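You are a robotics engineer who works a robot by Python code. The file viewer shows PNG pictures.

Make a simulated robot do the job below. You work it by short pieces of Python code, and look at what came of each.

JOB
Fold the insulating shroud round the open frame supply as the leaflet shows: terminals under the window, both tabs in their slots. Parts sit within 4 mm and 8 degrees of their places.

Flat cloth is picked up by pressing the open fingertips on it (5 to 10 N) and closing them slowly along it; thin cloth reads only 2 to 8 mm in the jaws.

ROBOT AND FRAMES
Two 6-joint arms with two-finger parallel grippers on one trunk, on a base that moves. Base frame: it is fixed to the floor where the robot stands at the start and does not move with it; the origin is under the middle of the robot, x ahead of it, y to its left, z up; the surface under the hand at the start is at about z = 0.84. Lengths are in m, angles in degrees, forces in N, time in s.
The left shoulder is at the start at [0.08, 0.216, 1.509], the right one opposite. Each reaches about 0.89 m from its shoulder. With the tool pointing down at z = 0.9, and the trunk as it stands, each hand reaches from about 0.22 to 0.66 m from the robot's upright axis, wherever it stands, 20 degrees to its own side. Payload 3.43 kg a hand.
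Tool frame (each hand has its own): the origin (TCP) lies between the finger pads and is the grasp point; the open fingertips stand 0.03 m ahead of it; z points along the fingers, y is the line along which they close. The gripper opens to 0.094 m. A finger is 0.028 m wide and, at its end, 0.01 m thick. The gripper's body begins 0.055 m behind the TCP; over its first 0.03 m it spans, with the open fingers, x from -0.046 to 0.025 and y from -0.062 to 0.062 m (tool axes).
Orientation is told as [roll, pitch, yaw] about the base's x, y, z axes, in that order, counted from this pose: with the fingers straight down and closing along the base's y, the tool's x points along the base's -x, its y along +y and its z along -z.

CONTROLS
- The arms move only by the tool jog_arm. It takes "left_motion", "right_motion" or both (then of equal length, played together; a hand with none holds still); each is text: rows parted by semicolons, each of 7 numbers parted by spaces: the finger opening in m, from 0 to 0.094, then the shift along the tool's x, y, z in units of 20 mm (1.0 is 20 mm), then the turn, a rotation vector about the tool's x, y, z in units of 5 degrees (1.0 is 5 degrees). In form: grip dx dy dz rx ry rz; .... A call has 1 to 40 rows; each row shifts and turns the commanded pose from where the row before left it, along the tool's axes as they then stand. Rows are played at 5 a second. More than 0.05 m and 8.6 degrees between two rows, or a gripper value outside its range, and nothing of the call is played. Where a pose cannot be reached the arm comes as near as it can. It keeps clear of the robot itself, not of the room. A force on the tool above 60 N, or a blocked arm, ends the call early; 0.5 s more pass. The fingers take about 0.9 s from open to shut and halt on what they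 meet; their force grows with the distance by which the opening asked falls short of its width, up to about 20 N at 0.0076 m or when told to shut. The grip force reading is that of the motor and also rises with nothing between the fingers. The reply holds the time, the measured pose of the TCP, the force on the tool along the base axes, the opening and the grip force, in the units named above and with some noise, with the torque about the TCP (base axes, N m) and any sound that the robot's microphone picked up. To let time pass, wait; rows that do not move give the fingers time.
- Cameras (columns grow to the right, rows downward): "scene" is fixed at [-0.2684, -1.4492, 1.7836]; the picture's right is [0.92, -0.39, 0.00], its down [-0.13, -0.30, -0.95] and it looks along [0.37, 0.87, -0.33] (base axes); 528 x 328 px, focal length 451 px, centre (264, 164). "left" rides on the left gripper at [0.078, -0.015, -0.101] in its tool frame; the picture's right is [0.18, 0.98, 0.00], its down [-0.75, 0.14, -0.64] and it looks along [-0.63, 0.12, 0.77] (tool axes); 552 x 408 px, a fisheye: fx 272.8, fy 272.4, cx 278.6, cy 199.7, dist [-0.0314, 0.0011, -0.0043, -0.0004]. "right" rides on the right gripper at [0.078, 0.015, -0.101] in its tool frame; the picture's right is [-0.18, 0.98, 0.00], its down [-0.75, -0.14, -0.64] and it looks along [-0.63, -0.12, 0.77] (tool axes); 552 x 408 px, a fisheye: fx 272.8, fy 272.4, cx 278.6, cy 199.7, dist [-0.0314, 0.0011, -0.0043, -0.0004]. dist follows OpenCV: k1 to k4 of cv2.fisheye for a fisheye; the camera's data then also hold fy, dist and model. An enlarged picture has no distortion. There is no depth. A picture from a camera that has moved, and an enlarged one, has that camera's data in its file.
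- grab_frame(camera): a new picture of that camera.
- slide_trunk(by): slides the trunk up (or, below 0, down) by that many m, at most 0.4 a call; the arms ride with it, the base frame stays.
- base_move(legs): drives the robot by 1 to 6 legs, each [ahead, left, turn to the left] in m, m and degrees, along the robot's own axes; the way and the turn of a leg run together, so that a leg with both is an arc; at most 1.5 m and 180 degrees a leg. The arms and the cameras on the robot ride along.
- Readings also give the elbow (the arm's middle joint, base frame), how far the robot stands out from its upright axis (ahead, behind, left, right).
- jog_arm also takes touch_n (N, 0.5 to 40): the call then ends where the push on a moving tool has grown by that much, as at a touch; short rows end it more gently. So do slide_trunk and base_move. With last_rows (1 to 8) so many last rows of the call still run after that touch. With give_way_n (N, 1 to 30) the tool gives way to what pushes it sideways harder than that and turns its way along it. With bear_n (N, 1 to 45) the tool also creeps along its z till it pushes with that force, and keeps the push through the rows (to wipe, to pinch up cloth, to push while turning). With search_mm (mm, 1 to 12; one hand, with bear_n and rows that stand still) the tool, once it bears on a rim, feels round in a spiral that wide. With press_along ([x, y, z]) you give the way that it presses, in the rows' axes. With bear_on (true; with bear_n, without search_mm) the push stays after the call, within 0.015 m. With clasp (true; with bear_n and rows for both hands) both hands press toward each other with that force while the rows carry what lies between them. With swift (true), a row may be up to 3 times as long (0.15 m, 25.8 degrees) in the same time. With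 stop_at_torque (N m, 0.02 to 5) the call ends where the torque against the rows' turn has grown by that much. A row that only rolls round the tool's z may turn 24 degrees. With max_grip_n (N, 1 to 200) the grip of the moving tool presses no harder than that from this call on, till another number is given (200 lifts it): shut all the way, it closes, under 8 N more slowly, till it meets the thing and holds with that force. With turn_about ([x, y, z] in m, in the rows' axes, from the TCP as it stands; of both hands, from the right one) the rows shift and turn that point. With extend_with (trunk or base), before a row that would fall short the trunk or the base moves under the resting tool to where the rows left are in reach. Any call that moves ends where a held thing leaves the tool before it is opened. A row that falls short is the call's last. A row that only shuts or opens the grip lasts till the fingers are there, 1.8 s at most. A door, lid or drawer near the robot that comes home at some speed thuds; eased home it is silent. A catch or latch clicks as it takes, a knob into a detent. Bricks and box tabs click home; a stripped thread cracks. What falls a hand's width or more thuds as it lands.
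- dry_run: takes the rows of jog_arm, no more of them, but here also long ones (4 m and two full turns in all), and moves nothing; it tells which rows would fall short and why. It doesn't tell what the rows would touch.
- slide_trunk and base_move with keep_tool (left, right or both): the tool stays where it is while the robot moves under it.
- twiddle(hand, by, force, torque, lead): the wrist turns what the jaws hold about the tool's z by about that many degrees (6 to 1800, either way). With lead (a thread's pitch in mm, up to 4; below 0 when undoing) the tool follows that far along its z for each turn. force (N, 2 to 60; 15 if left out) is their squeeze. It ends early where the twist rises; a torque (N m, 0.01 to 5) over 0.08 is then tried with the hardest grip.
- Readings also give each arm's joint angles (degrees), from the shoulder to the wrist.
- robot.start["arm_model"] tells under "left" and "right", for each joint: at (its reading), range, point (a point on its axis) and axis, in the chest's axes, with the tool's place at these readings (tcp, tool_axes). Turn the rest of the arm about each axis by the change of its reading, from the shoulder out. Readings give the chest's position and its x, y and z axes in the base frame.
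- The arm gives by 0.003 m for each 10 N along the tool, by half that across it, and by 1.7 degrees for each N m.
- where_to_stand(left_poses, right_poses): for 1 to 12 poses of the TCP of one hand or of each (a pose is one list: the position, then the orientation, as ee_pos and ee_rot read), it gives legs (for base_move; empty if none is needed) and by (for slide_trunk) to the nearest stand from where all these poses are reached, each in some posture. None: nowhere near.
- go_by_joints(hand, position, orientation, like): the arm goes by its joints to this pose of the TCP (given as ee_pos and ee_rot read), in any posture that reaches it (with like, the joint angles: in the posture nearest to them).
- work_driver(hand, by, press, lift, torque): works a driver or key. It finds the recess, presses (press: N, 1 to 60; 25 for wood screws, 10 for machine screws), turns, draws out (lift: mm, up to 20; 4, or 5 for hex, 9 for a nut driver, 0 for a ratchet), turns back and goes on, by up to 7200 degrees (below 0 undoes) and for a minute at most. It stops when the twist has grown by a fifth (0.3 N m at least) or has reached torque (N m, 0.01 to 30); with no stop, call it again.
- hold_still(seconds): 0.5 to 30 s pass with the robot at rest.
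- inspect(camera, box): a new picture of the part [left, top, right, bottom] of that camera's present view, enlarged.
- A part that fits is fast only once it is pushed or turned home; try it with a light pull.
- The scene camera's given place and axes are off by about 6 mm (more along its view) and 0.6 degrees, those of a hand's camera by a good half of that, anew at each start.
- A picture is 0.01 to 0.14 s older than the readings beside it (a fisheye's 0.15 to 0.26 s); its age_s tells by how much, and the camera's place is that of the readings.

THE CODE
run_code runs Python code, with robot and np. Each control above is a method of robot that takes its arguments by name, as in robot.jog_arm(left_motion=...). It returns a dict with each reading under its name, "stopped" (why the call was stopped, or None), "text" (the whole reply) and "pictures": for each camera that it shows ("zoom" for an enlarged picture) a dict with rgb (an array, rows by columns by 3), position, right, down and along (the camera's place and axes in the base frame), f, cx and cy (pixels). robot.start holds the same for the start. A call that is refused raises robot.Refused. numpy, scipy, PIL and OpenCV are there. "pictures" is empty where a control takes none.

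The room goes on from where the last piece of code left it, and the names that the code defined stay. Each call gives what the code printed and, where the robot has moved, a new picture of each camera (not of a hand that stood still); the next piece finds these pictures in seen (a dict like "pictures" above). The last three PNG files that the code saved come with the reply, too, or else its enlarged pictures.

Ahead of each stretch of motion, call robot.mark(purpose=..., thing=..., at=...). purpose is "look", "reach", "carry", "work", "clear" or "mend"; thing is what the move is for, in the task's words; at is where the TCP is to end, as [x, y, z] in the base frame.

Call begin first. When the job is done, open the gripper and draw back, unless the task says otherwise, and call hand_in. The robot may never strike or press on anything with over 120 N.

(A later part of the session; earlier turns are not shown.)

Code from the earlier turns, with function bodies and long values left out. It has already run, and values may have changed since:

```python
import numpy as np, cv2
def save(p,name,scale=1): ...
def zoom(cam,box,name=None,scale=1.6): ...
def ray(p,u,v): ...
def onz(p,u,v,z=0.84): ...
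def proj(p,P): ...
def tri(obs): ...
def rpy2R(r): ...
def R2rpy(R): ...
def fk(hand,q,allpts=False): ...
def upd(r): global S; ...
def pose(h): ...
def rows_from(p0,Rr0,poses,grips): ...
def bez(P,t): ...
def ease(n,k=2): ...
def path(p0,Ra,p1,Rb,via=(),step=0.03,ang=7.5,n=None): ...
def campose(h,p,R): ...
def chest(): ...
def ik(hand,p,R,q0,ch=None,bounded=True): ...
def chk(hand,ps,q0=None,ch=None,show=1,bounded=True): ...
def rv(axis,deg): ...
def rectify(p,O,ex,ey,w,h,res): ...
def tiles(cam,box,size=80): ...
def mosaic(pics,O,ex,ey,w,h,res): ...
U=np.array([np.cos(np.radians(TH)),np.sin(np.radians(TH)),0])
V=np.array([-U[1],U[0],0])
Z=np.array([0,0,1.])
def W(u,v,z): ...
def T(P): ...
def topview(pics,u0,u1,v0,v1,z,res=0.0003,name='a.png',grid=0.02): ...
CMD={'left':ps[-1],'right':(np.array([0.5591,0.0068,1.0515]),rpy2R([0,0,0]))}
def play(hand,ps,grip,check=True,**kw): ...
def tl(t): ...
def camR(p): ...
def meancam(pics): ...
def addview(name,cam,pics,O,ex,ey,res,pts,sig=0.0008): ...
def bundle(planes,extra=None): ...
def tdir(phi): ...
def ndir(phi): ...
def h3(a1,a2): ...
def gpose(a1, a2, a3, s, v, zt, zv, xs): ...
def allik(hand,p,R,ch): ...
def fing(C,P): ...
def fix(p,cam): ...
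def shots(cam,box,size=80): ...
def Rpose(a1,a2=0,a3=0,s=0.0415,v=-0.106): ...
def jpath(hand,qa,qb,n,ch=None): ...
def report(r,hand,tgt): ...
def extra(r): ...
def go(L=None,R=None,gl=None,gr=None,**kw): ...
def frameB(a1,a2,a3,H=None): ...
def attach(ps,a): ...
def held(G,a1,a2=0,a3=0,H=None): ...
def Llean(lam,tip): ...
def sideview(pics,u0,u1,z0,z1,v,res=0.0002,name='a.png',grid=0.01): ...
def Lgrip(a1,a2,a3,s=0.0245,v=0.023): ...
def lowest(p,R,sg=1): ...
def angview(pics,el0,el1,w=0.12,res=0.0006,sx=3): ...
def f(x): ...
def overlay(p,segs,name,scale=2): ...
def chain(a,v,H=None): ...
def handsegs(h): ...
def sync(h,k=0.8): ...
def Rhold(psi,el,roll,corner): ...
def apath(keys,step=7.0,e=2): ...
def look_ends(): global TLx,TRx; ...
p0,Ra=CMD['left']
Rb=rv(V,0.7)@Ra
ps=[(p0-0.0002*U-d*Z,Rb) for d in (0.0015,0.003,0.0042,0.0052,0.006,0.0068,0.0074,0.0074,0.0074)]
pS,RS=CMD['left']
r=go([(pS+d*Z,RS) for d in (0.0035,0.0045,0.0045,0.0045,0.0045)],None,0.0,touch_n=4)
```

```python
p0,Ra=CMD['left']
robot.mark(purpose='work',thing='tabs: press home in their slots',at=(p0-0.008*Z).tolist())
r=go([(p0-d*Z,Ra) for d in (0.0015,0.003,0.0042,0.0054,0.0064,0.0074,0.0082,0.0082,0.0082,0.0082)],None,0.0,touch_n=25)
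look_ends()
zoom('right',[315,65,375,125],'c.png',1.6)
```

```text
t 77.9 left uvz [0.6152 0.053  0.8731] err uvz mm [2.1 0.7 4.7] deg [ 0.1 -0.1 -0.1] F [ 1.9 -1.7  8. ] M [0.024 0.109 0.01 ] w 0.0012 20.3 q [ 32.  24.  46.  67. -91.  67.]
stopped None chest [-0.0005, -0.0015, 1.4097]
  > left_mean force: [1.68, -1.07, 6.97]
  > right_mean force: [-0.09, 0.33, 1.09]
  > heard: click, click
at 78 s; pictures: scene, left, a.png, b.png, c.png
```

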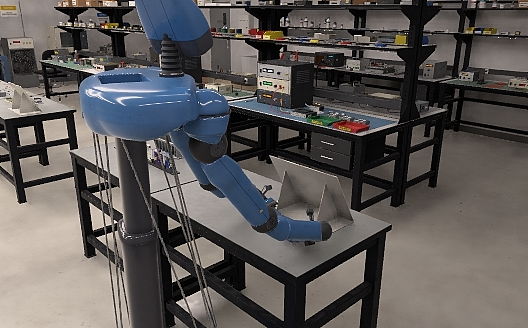

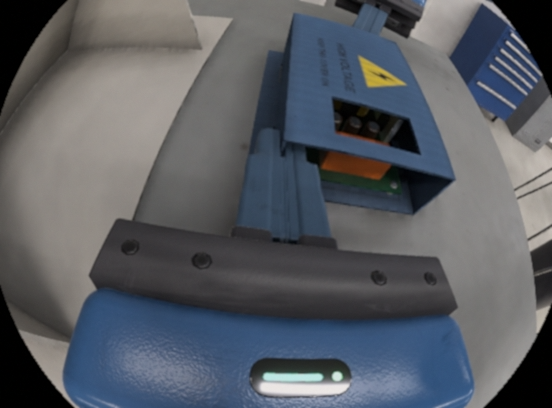

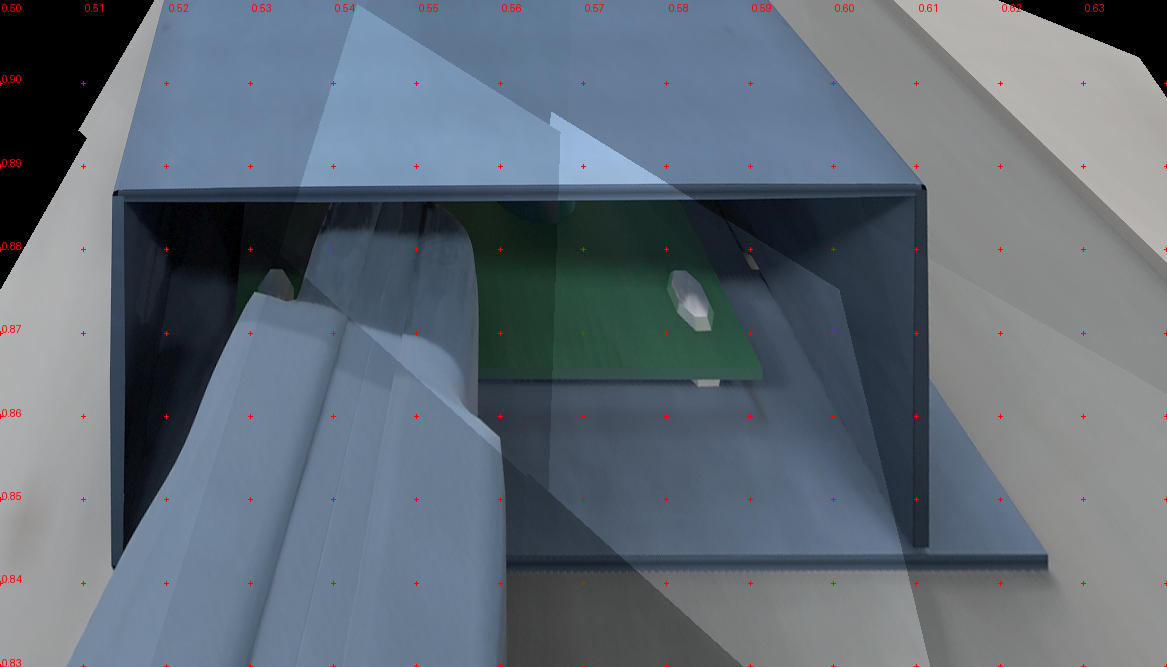

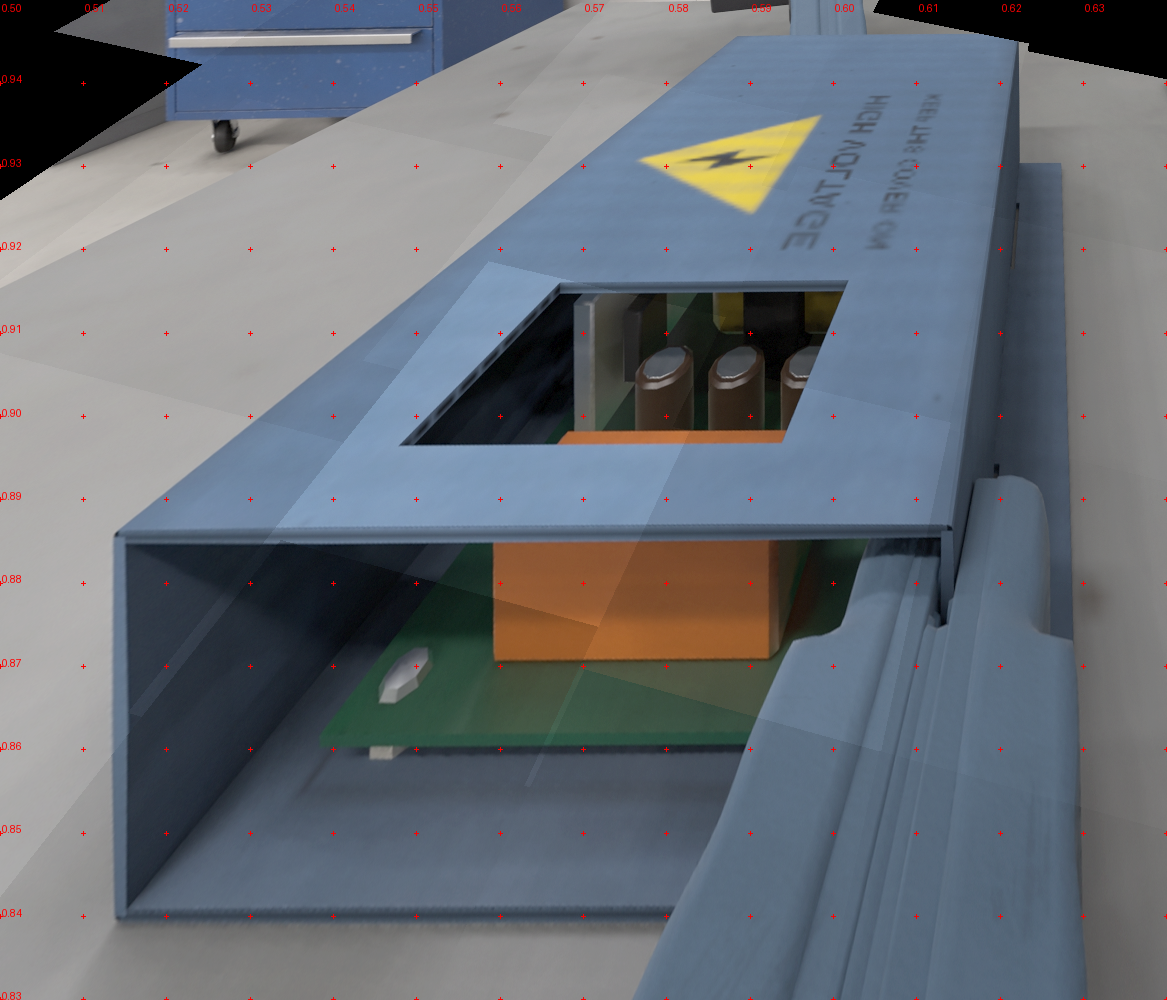

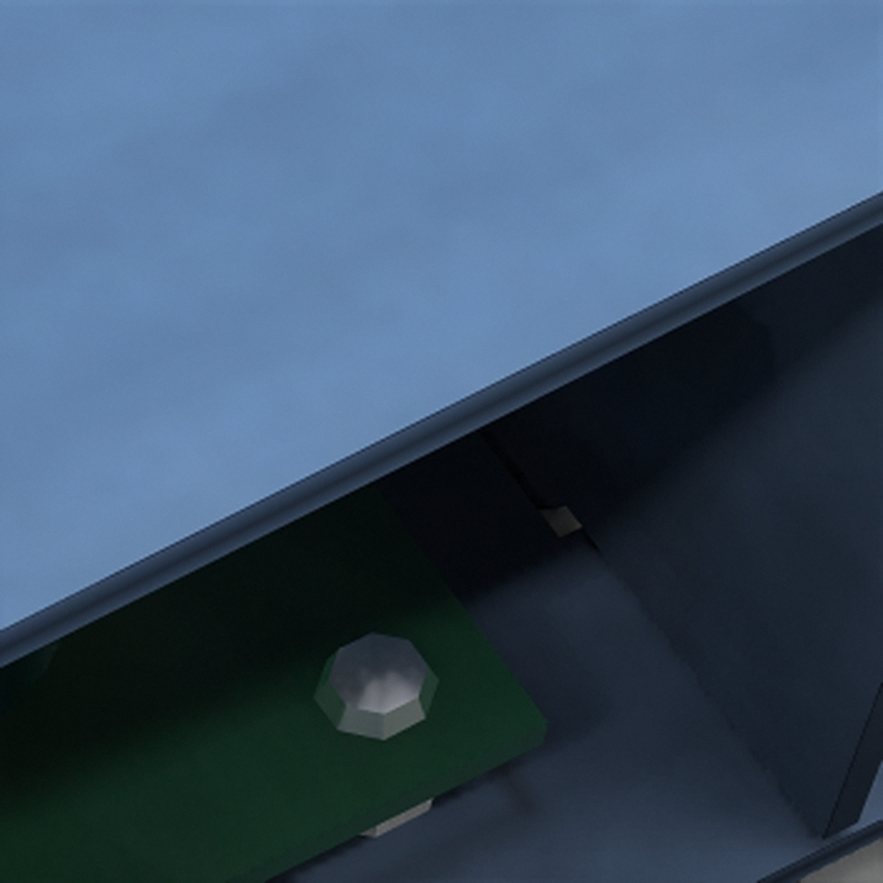

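```python
before=zoom('right',[315,65,415,165])
p0,Ra=CMD['left']
robot.mark(purpose='clear',thing='insulating shroud',at=W(0.60,0.12,0.93).tolist())
p1=p0+0.0015*Z+0.0004*U
r=go([(p1,Ra)]*4,None,0.008)
look_ends()
after=zoom('right',[315,65,415,165])
save(np.clip(255*(np.hstack([before['rgb'],after['rgb']])/255.)**0.6,0,255).astype(np.uint8),'c.png',1.4)
```

```text
t 78.8 left uvz [0.6139 0.0517 0.8709] err uvz mm [ 0.4 -0.6  1. ] deg [ 0.1 -0.1 -0.1] F [-0.2  0.6  0.4] M [ 0.008  0.018 -0.01 ] w 0.0082 0.1 q [ 32.  24.  46.  67. -90.  67.]
stopped None chest [-0.0, -0.001, 1.4096]
  > left_mean force: [-0.26, -0.32, 0.69]
  > right_mean force: [-0.07, -0.03, 1.57]
at 79 s; pictures: scene, left, a.png, b.png, c.png
```

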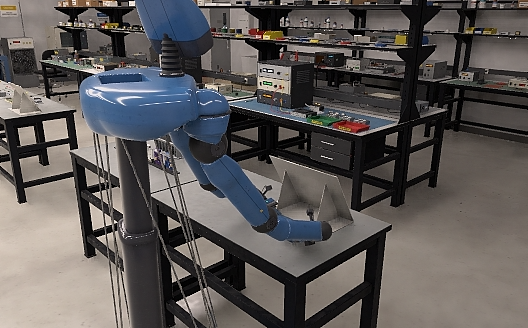

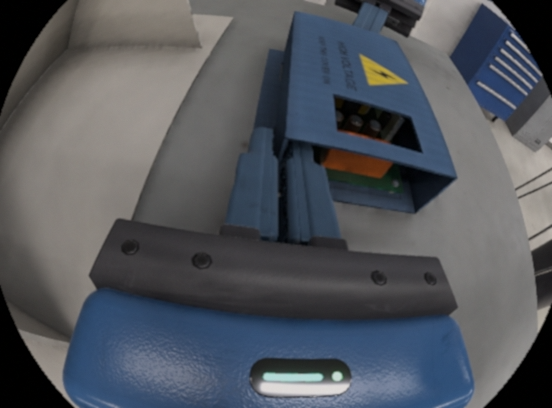

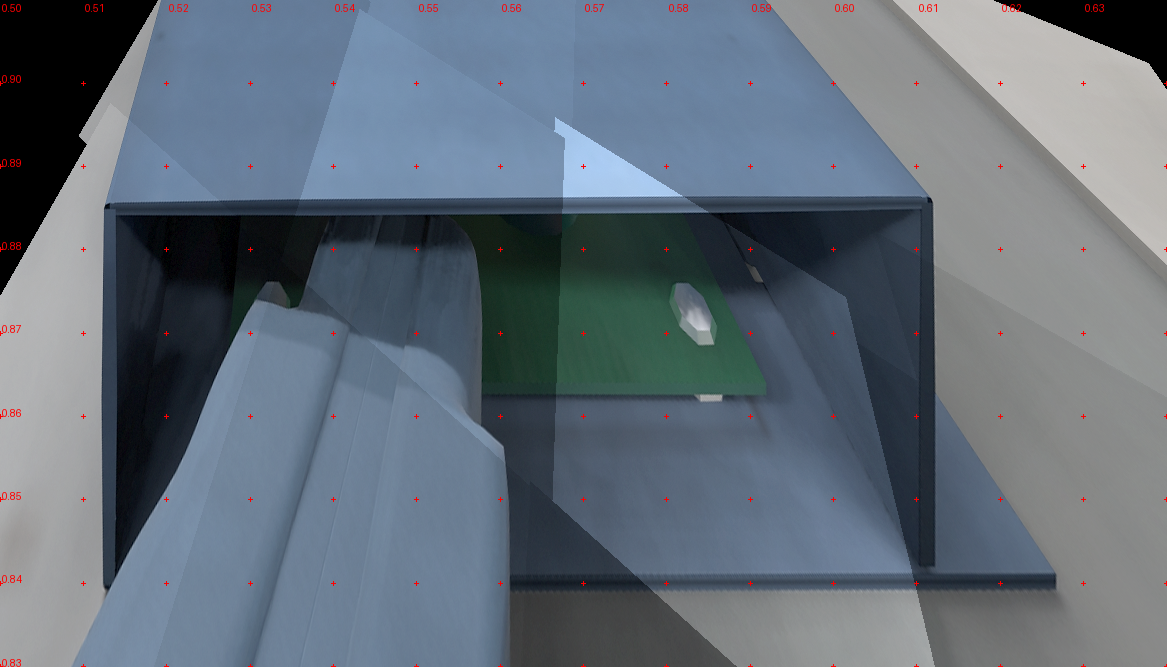

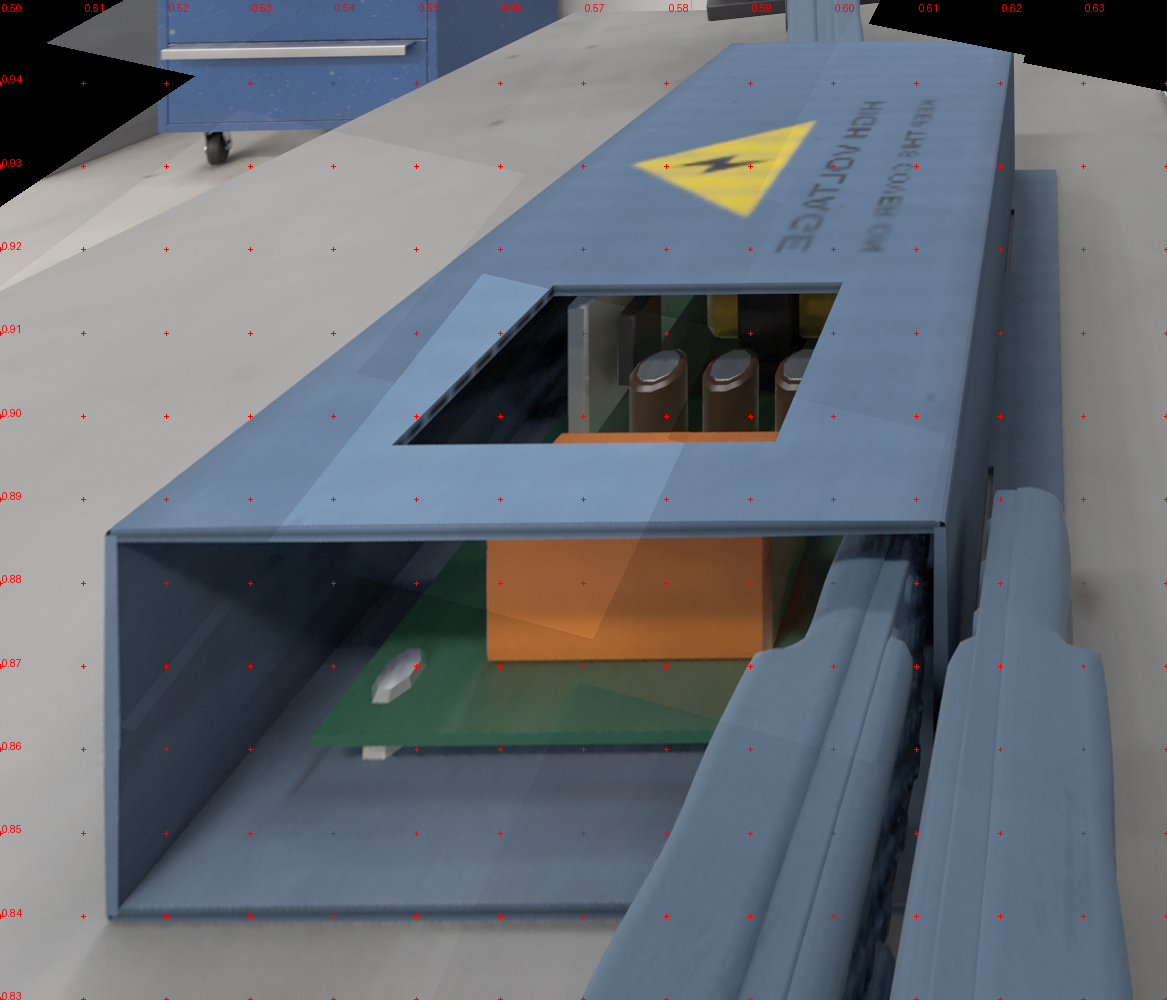

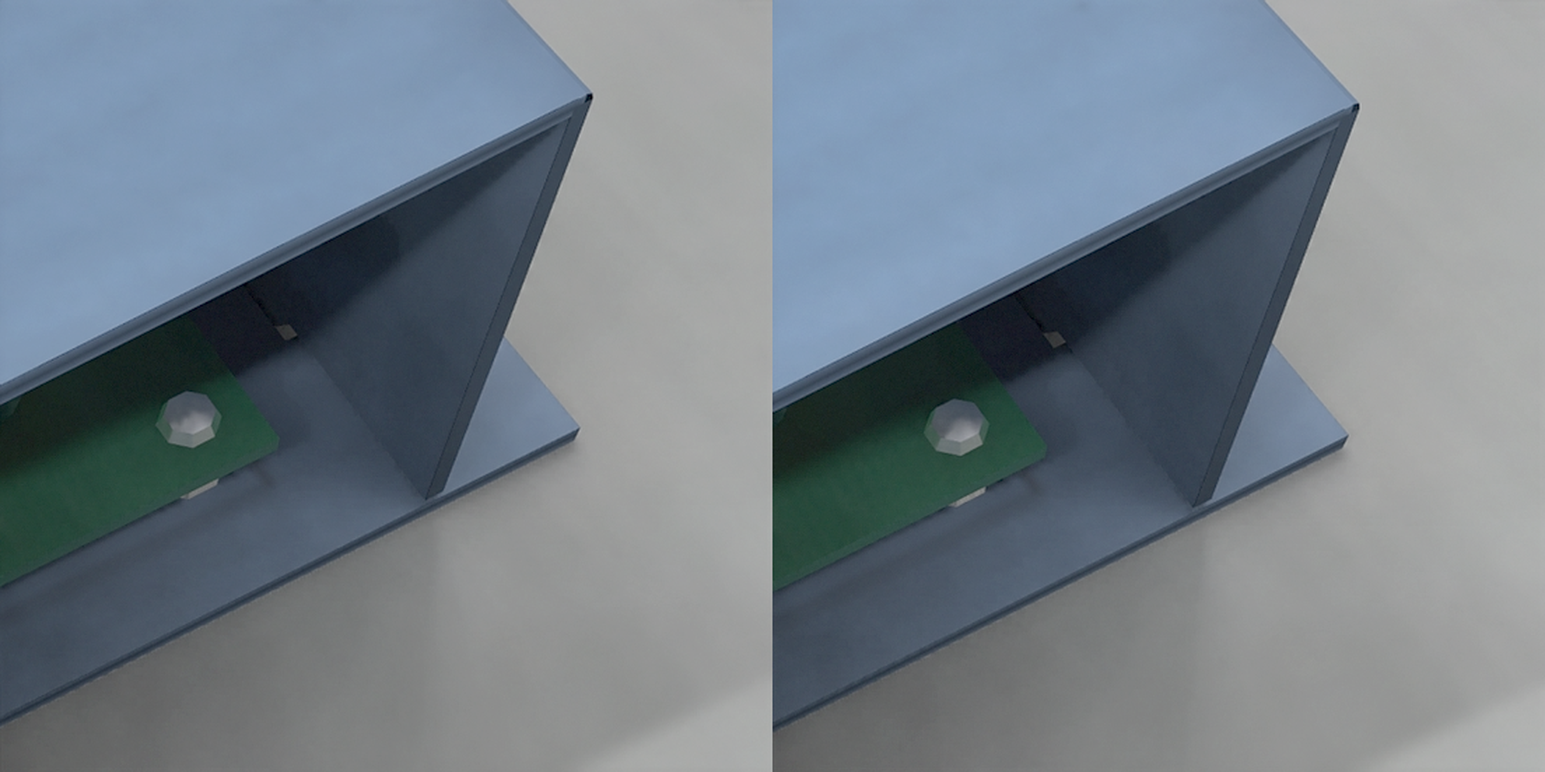

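```python
CMD['right']=pose('right')
pl0,Rl0=CMD['left']; pr0,Rr0=CMD['right']
pl1=W(0.59,0.135,0.95); pr1=W(0.40,-0.27,0.96)
pl=path(pl0,Rl0,pl1,rv(U,8)@Rl0,via=[pl0-0.03*Rl0[:,2],pl0-0.08*Rl0[:,2]],n=14)
pr=path(pr0,Rr0,pr1,rv(Z,-15)@Rr0,via=[pr0-0.03*Rr0[:,2]+0.008*Z,pr0-0.10*Rr0[:,2]+0.02*Z],n=14)
print(len(pl),len(pr),[T(p).round(3).tolist() for p,R in pl[:8]],[T(p).round(3).tolist() for p,R in pr[:8]])
robot.mark(purpose='clear',thing='insulating shroud',at=pl1.tolist())
go(pl+[pl[-1]]*2,pr+[pr[-1]]*2,[0.008]*8+[0.094]*8,[0.0]*8+[0.094]*8)
TLf=shots('left',[230,0,480,200],65); TRf=shots('right',[170,0,400,130],65)
_=sideview(TLf,0.50,0.645,0.82,0.95,0.037,0.00012,'a.png')
_=sideview(TRf,0.48,0.645,0.82,0.95,-0.122,0.00014,'b.png')
zoom('scene',[262,205,316,240],'c.png',2.4)
```

```text
14 14 [[0.613, 0.055, 0.871], [0.613, 0.06, 0.873], [0.613, 0.068, 0.876], [0.613, 0.076, 0.88], [0.612, 0.084, 0.884], [0.611, 0.093, 0.889], [0.61, 0.101, 0.895], [0.608, 0.109, 0.901]] [[0.542, -0.141, 0.871], [0.541, -0.145, 0.876], [0.537, -0.153, 0.883], [0.533, -0.162, 0.89], [0.527, -0.172, 0.899], [0.52, -0.183, 0.907], [0.511, -0.194, 0.916], [0.499, -0.206, 0.925]]
t 82.2 left uvz [0.5919 0.1344 0.9508] err uvz mm [ 1.9 -0.6  0.8] deg [-0.  -0.4  0. ] F [ 0.7 -0.1  0. ] M [0.   0.   0.03] w 0.0941 0.1 q [  42.   16.   77.   61. -107.   83.]
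t 82.2 right uvz [ 0.3994 -0.2678  0.96  ] err uvz mm [-0.6  2.2  0. ] deg [-0.   0.1  0.1] F [-0.1 -0.6  0.4] M [ 0.007 -0.035 -0.01 ] w 0.0937 0.0 q [  8.   0. 100.  59. -91. 101.]
stopped None chest [0.0002, 0.0002, 1.4093]
  > left_mean force: [-0.03, -0.21, -0.37]
  > right_mean force: [-0.16, -0.06, 0.38]
at 82 s; pictures: scene, right, left, a.png, b.png, c.png
```

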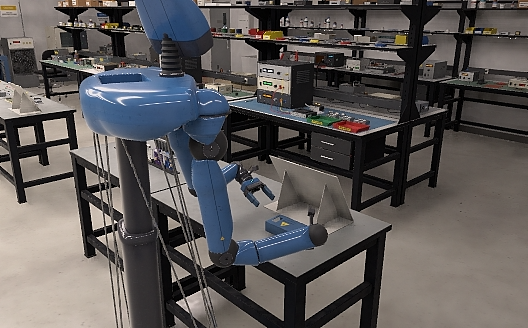

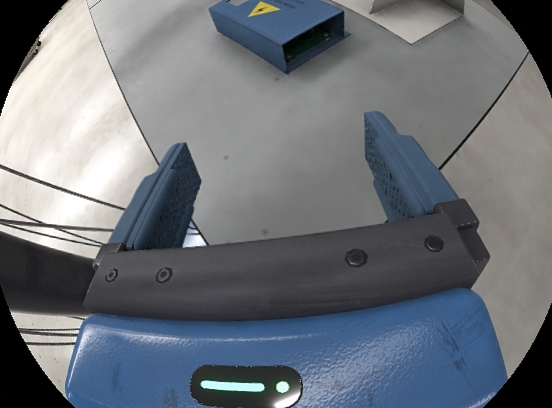

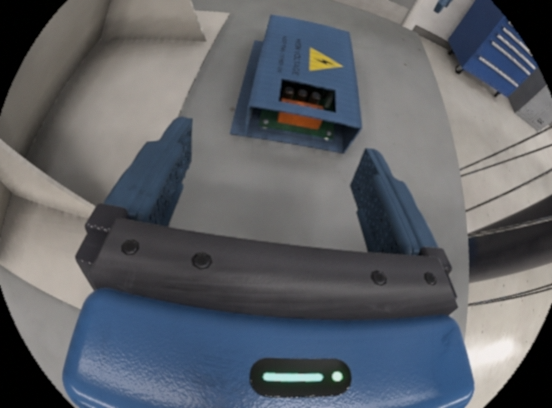

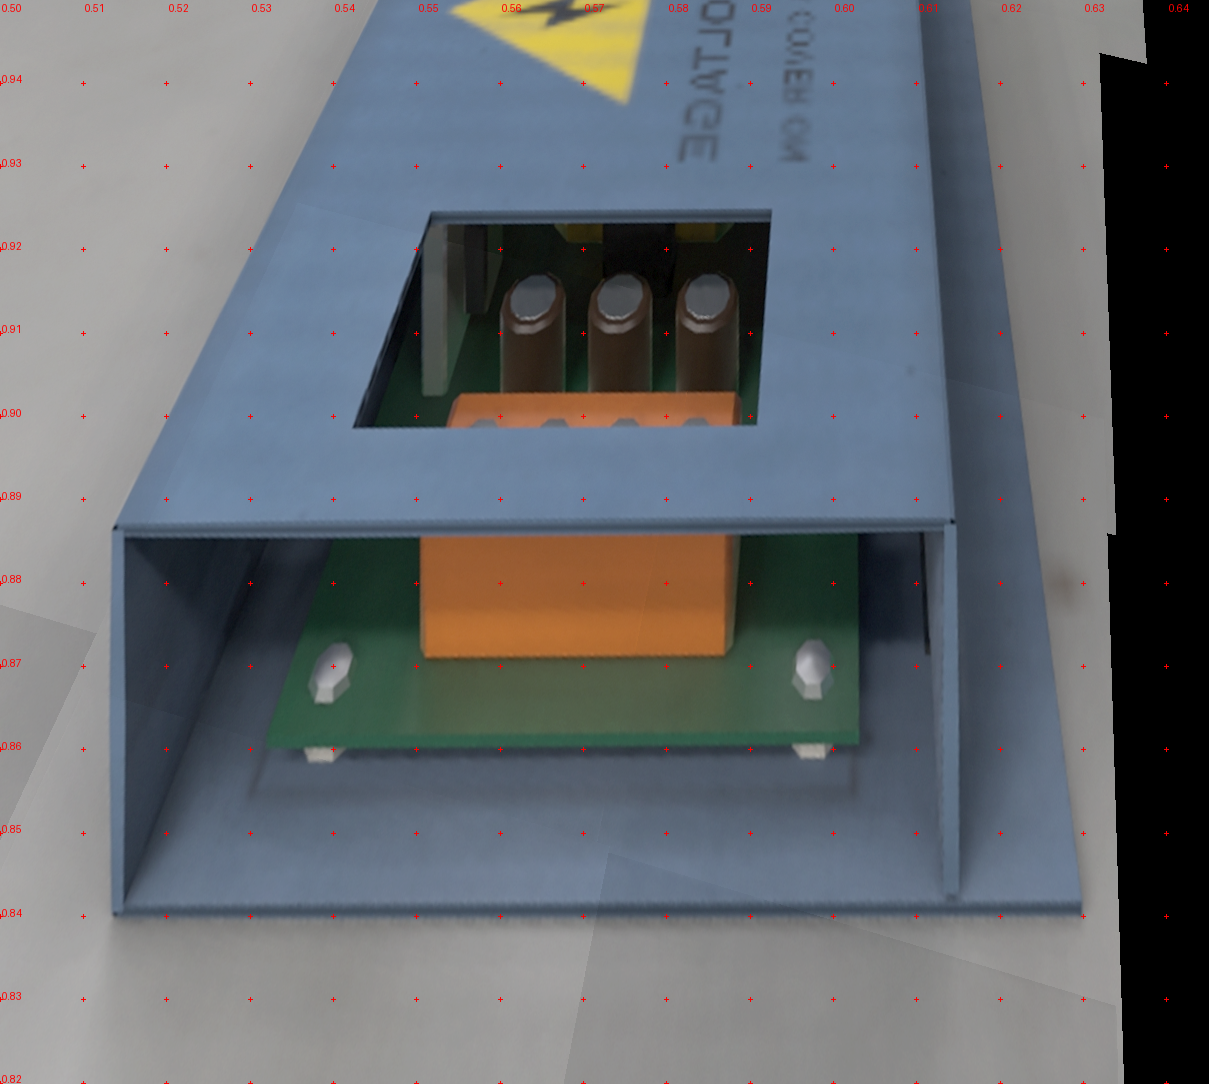

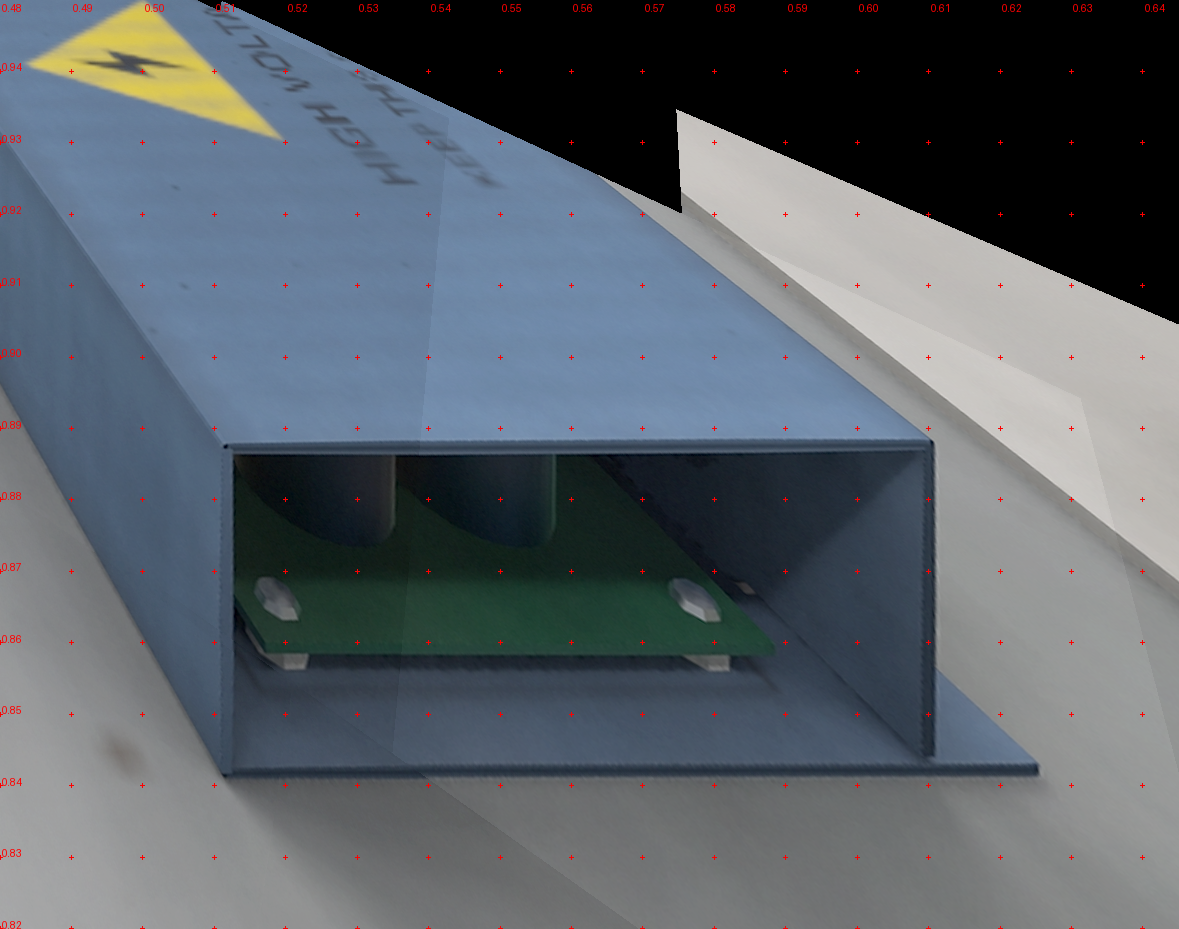

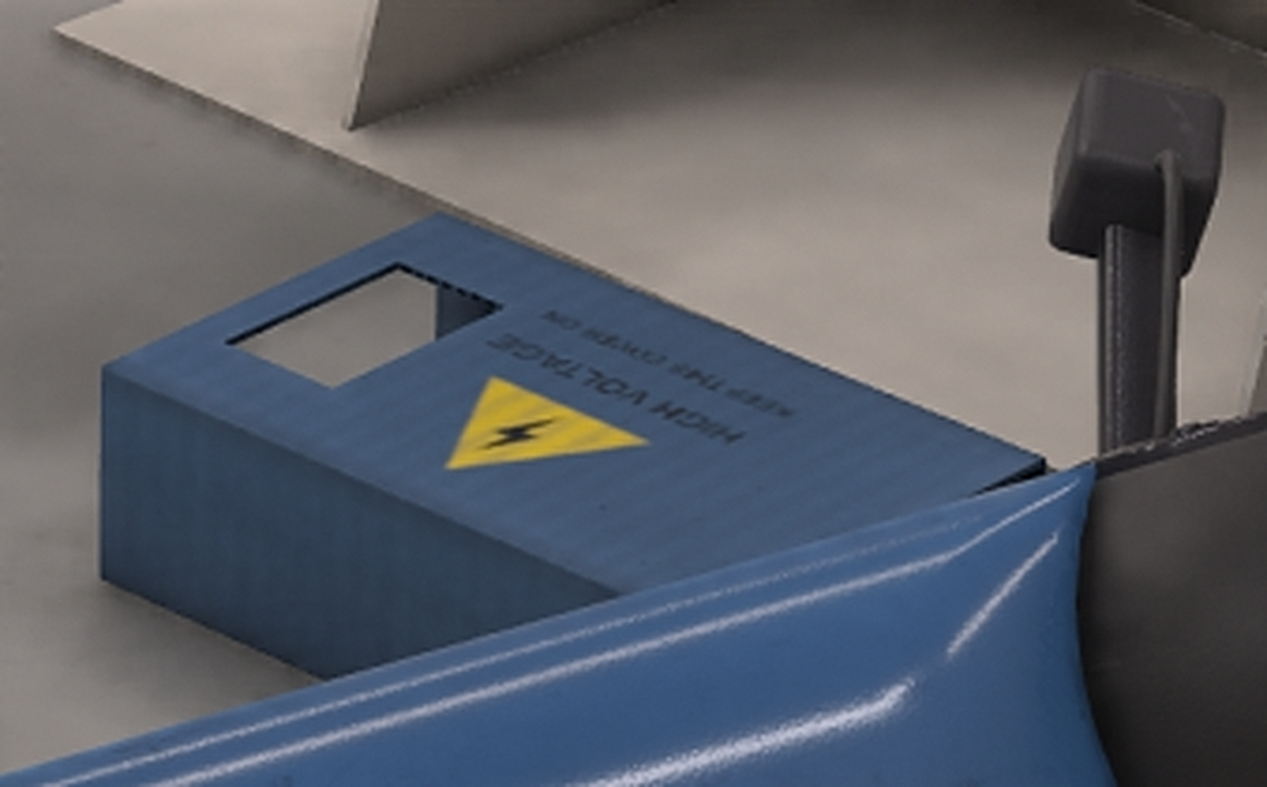

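```python
a=zoom('left',[225,30,375,160])
extra(upd(robot.hold_still(seconds=3)))
b=zoom('left',[225,30,375,160])
ga,gb=[cv2.GaussianBlur(x['rgb'],(5,5),0).astype(float) for x in (a,b)]
print('difference',np.abs(ga-gb).mean(),np.abs(ga-gb).max())
save(np.clip(255*(np.hstack([a['rgb'],b['rgb']])/255.)**0.65,0,255).astype(np.uint8),'a.png',1.4)
```

```text
stopped None chest [0.0002, 0.0001, 1.4093]
  > left_mean force: [-0.1, 0.1, 0.17]
  > right_mean force: [0.06, -0.12, -0.01]
difference 2.3357170674928236 85.0
at 85 s; pictures: scene, a.png
```

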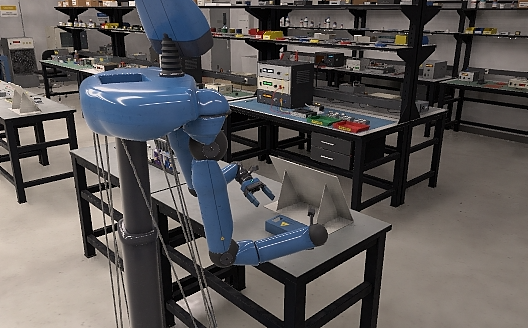

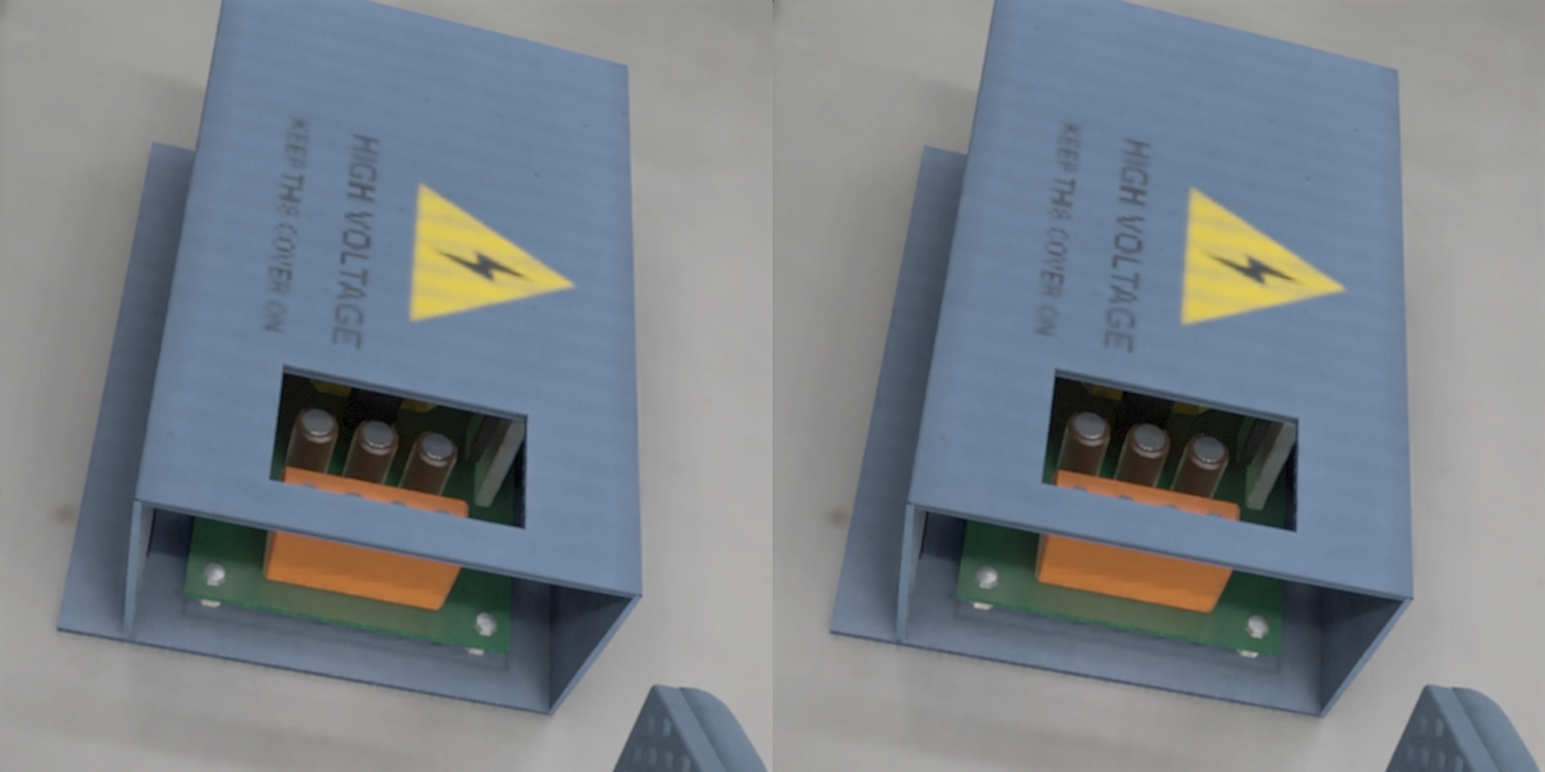

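Request:
hand_in()

```text
Handed in.
```

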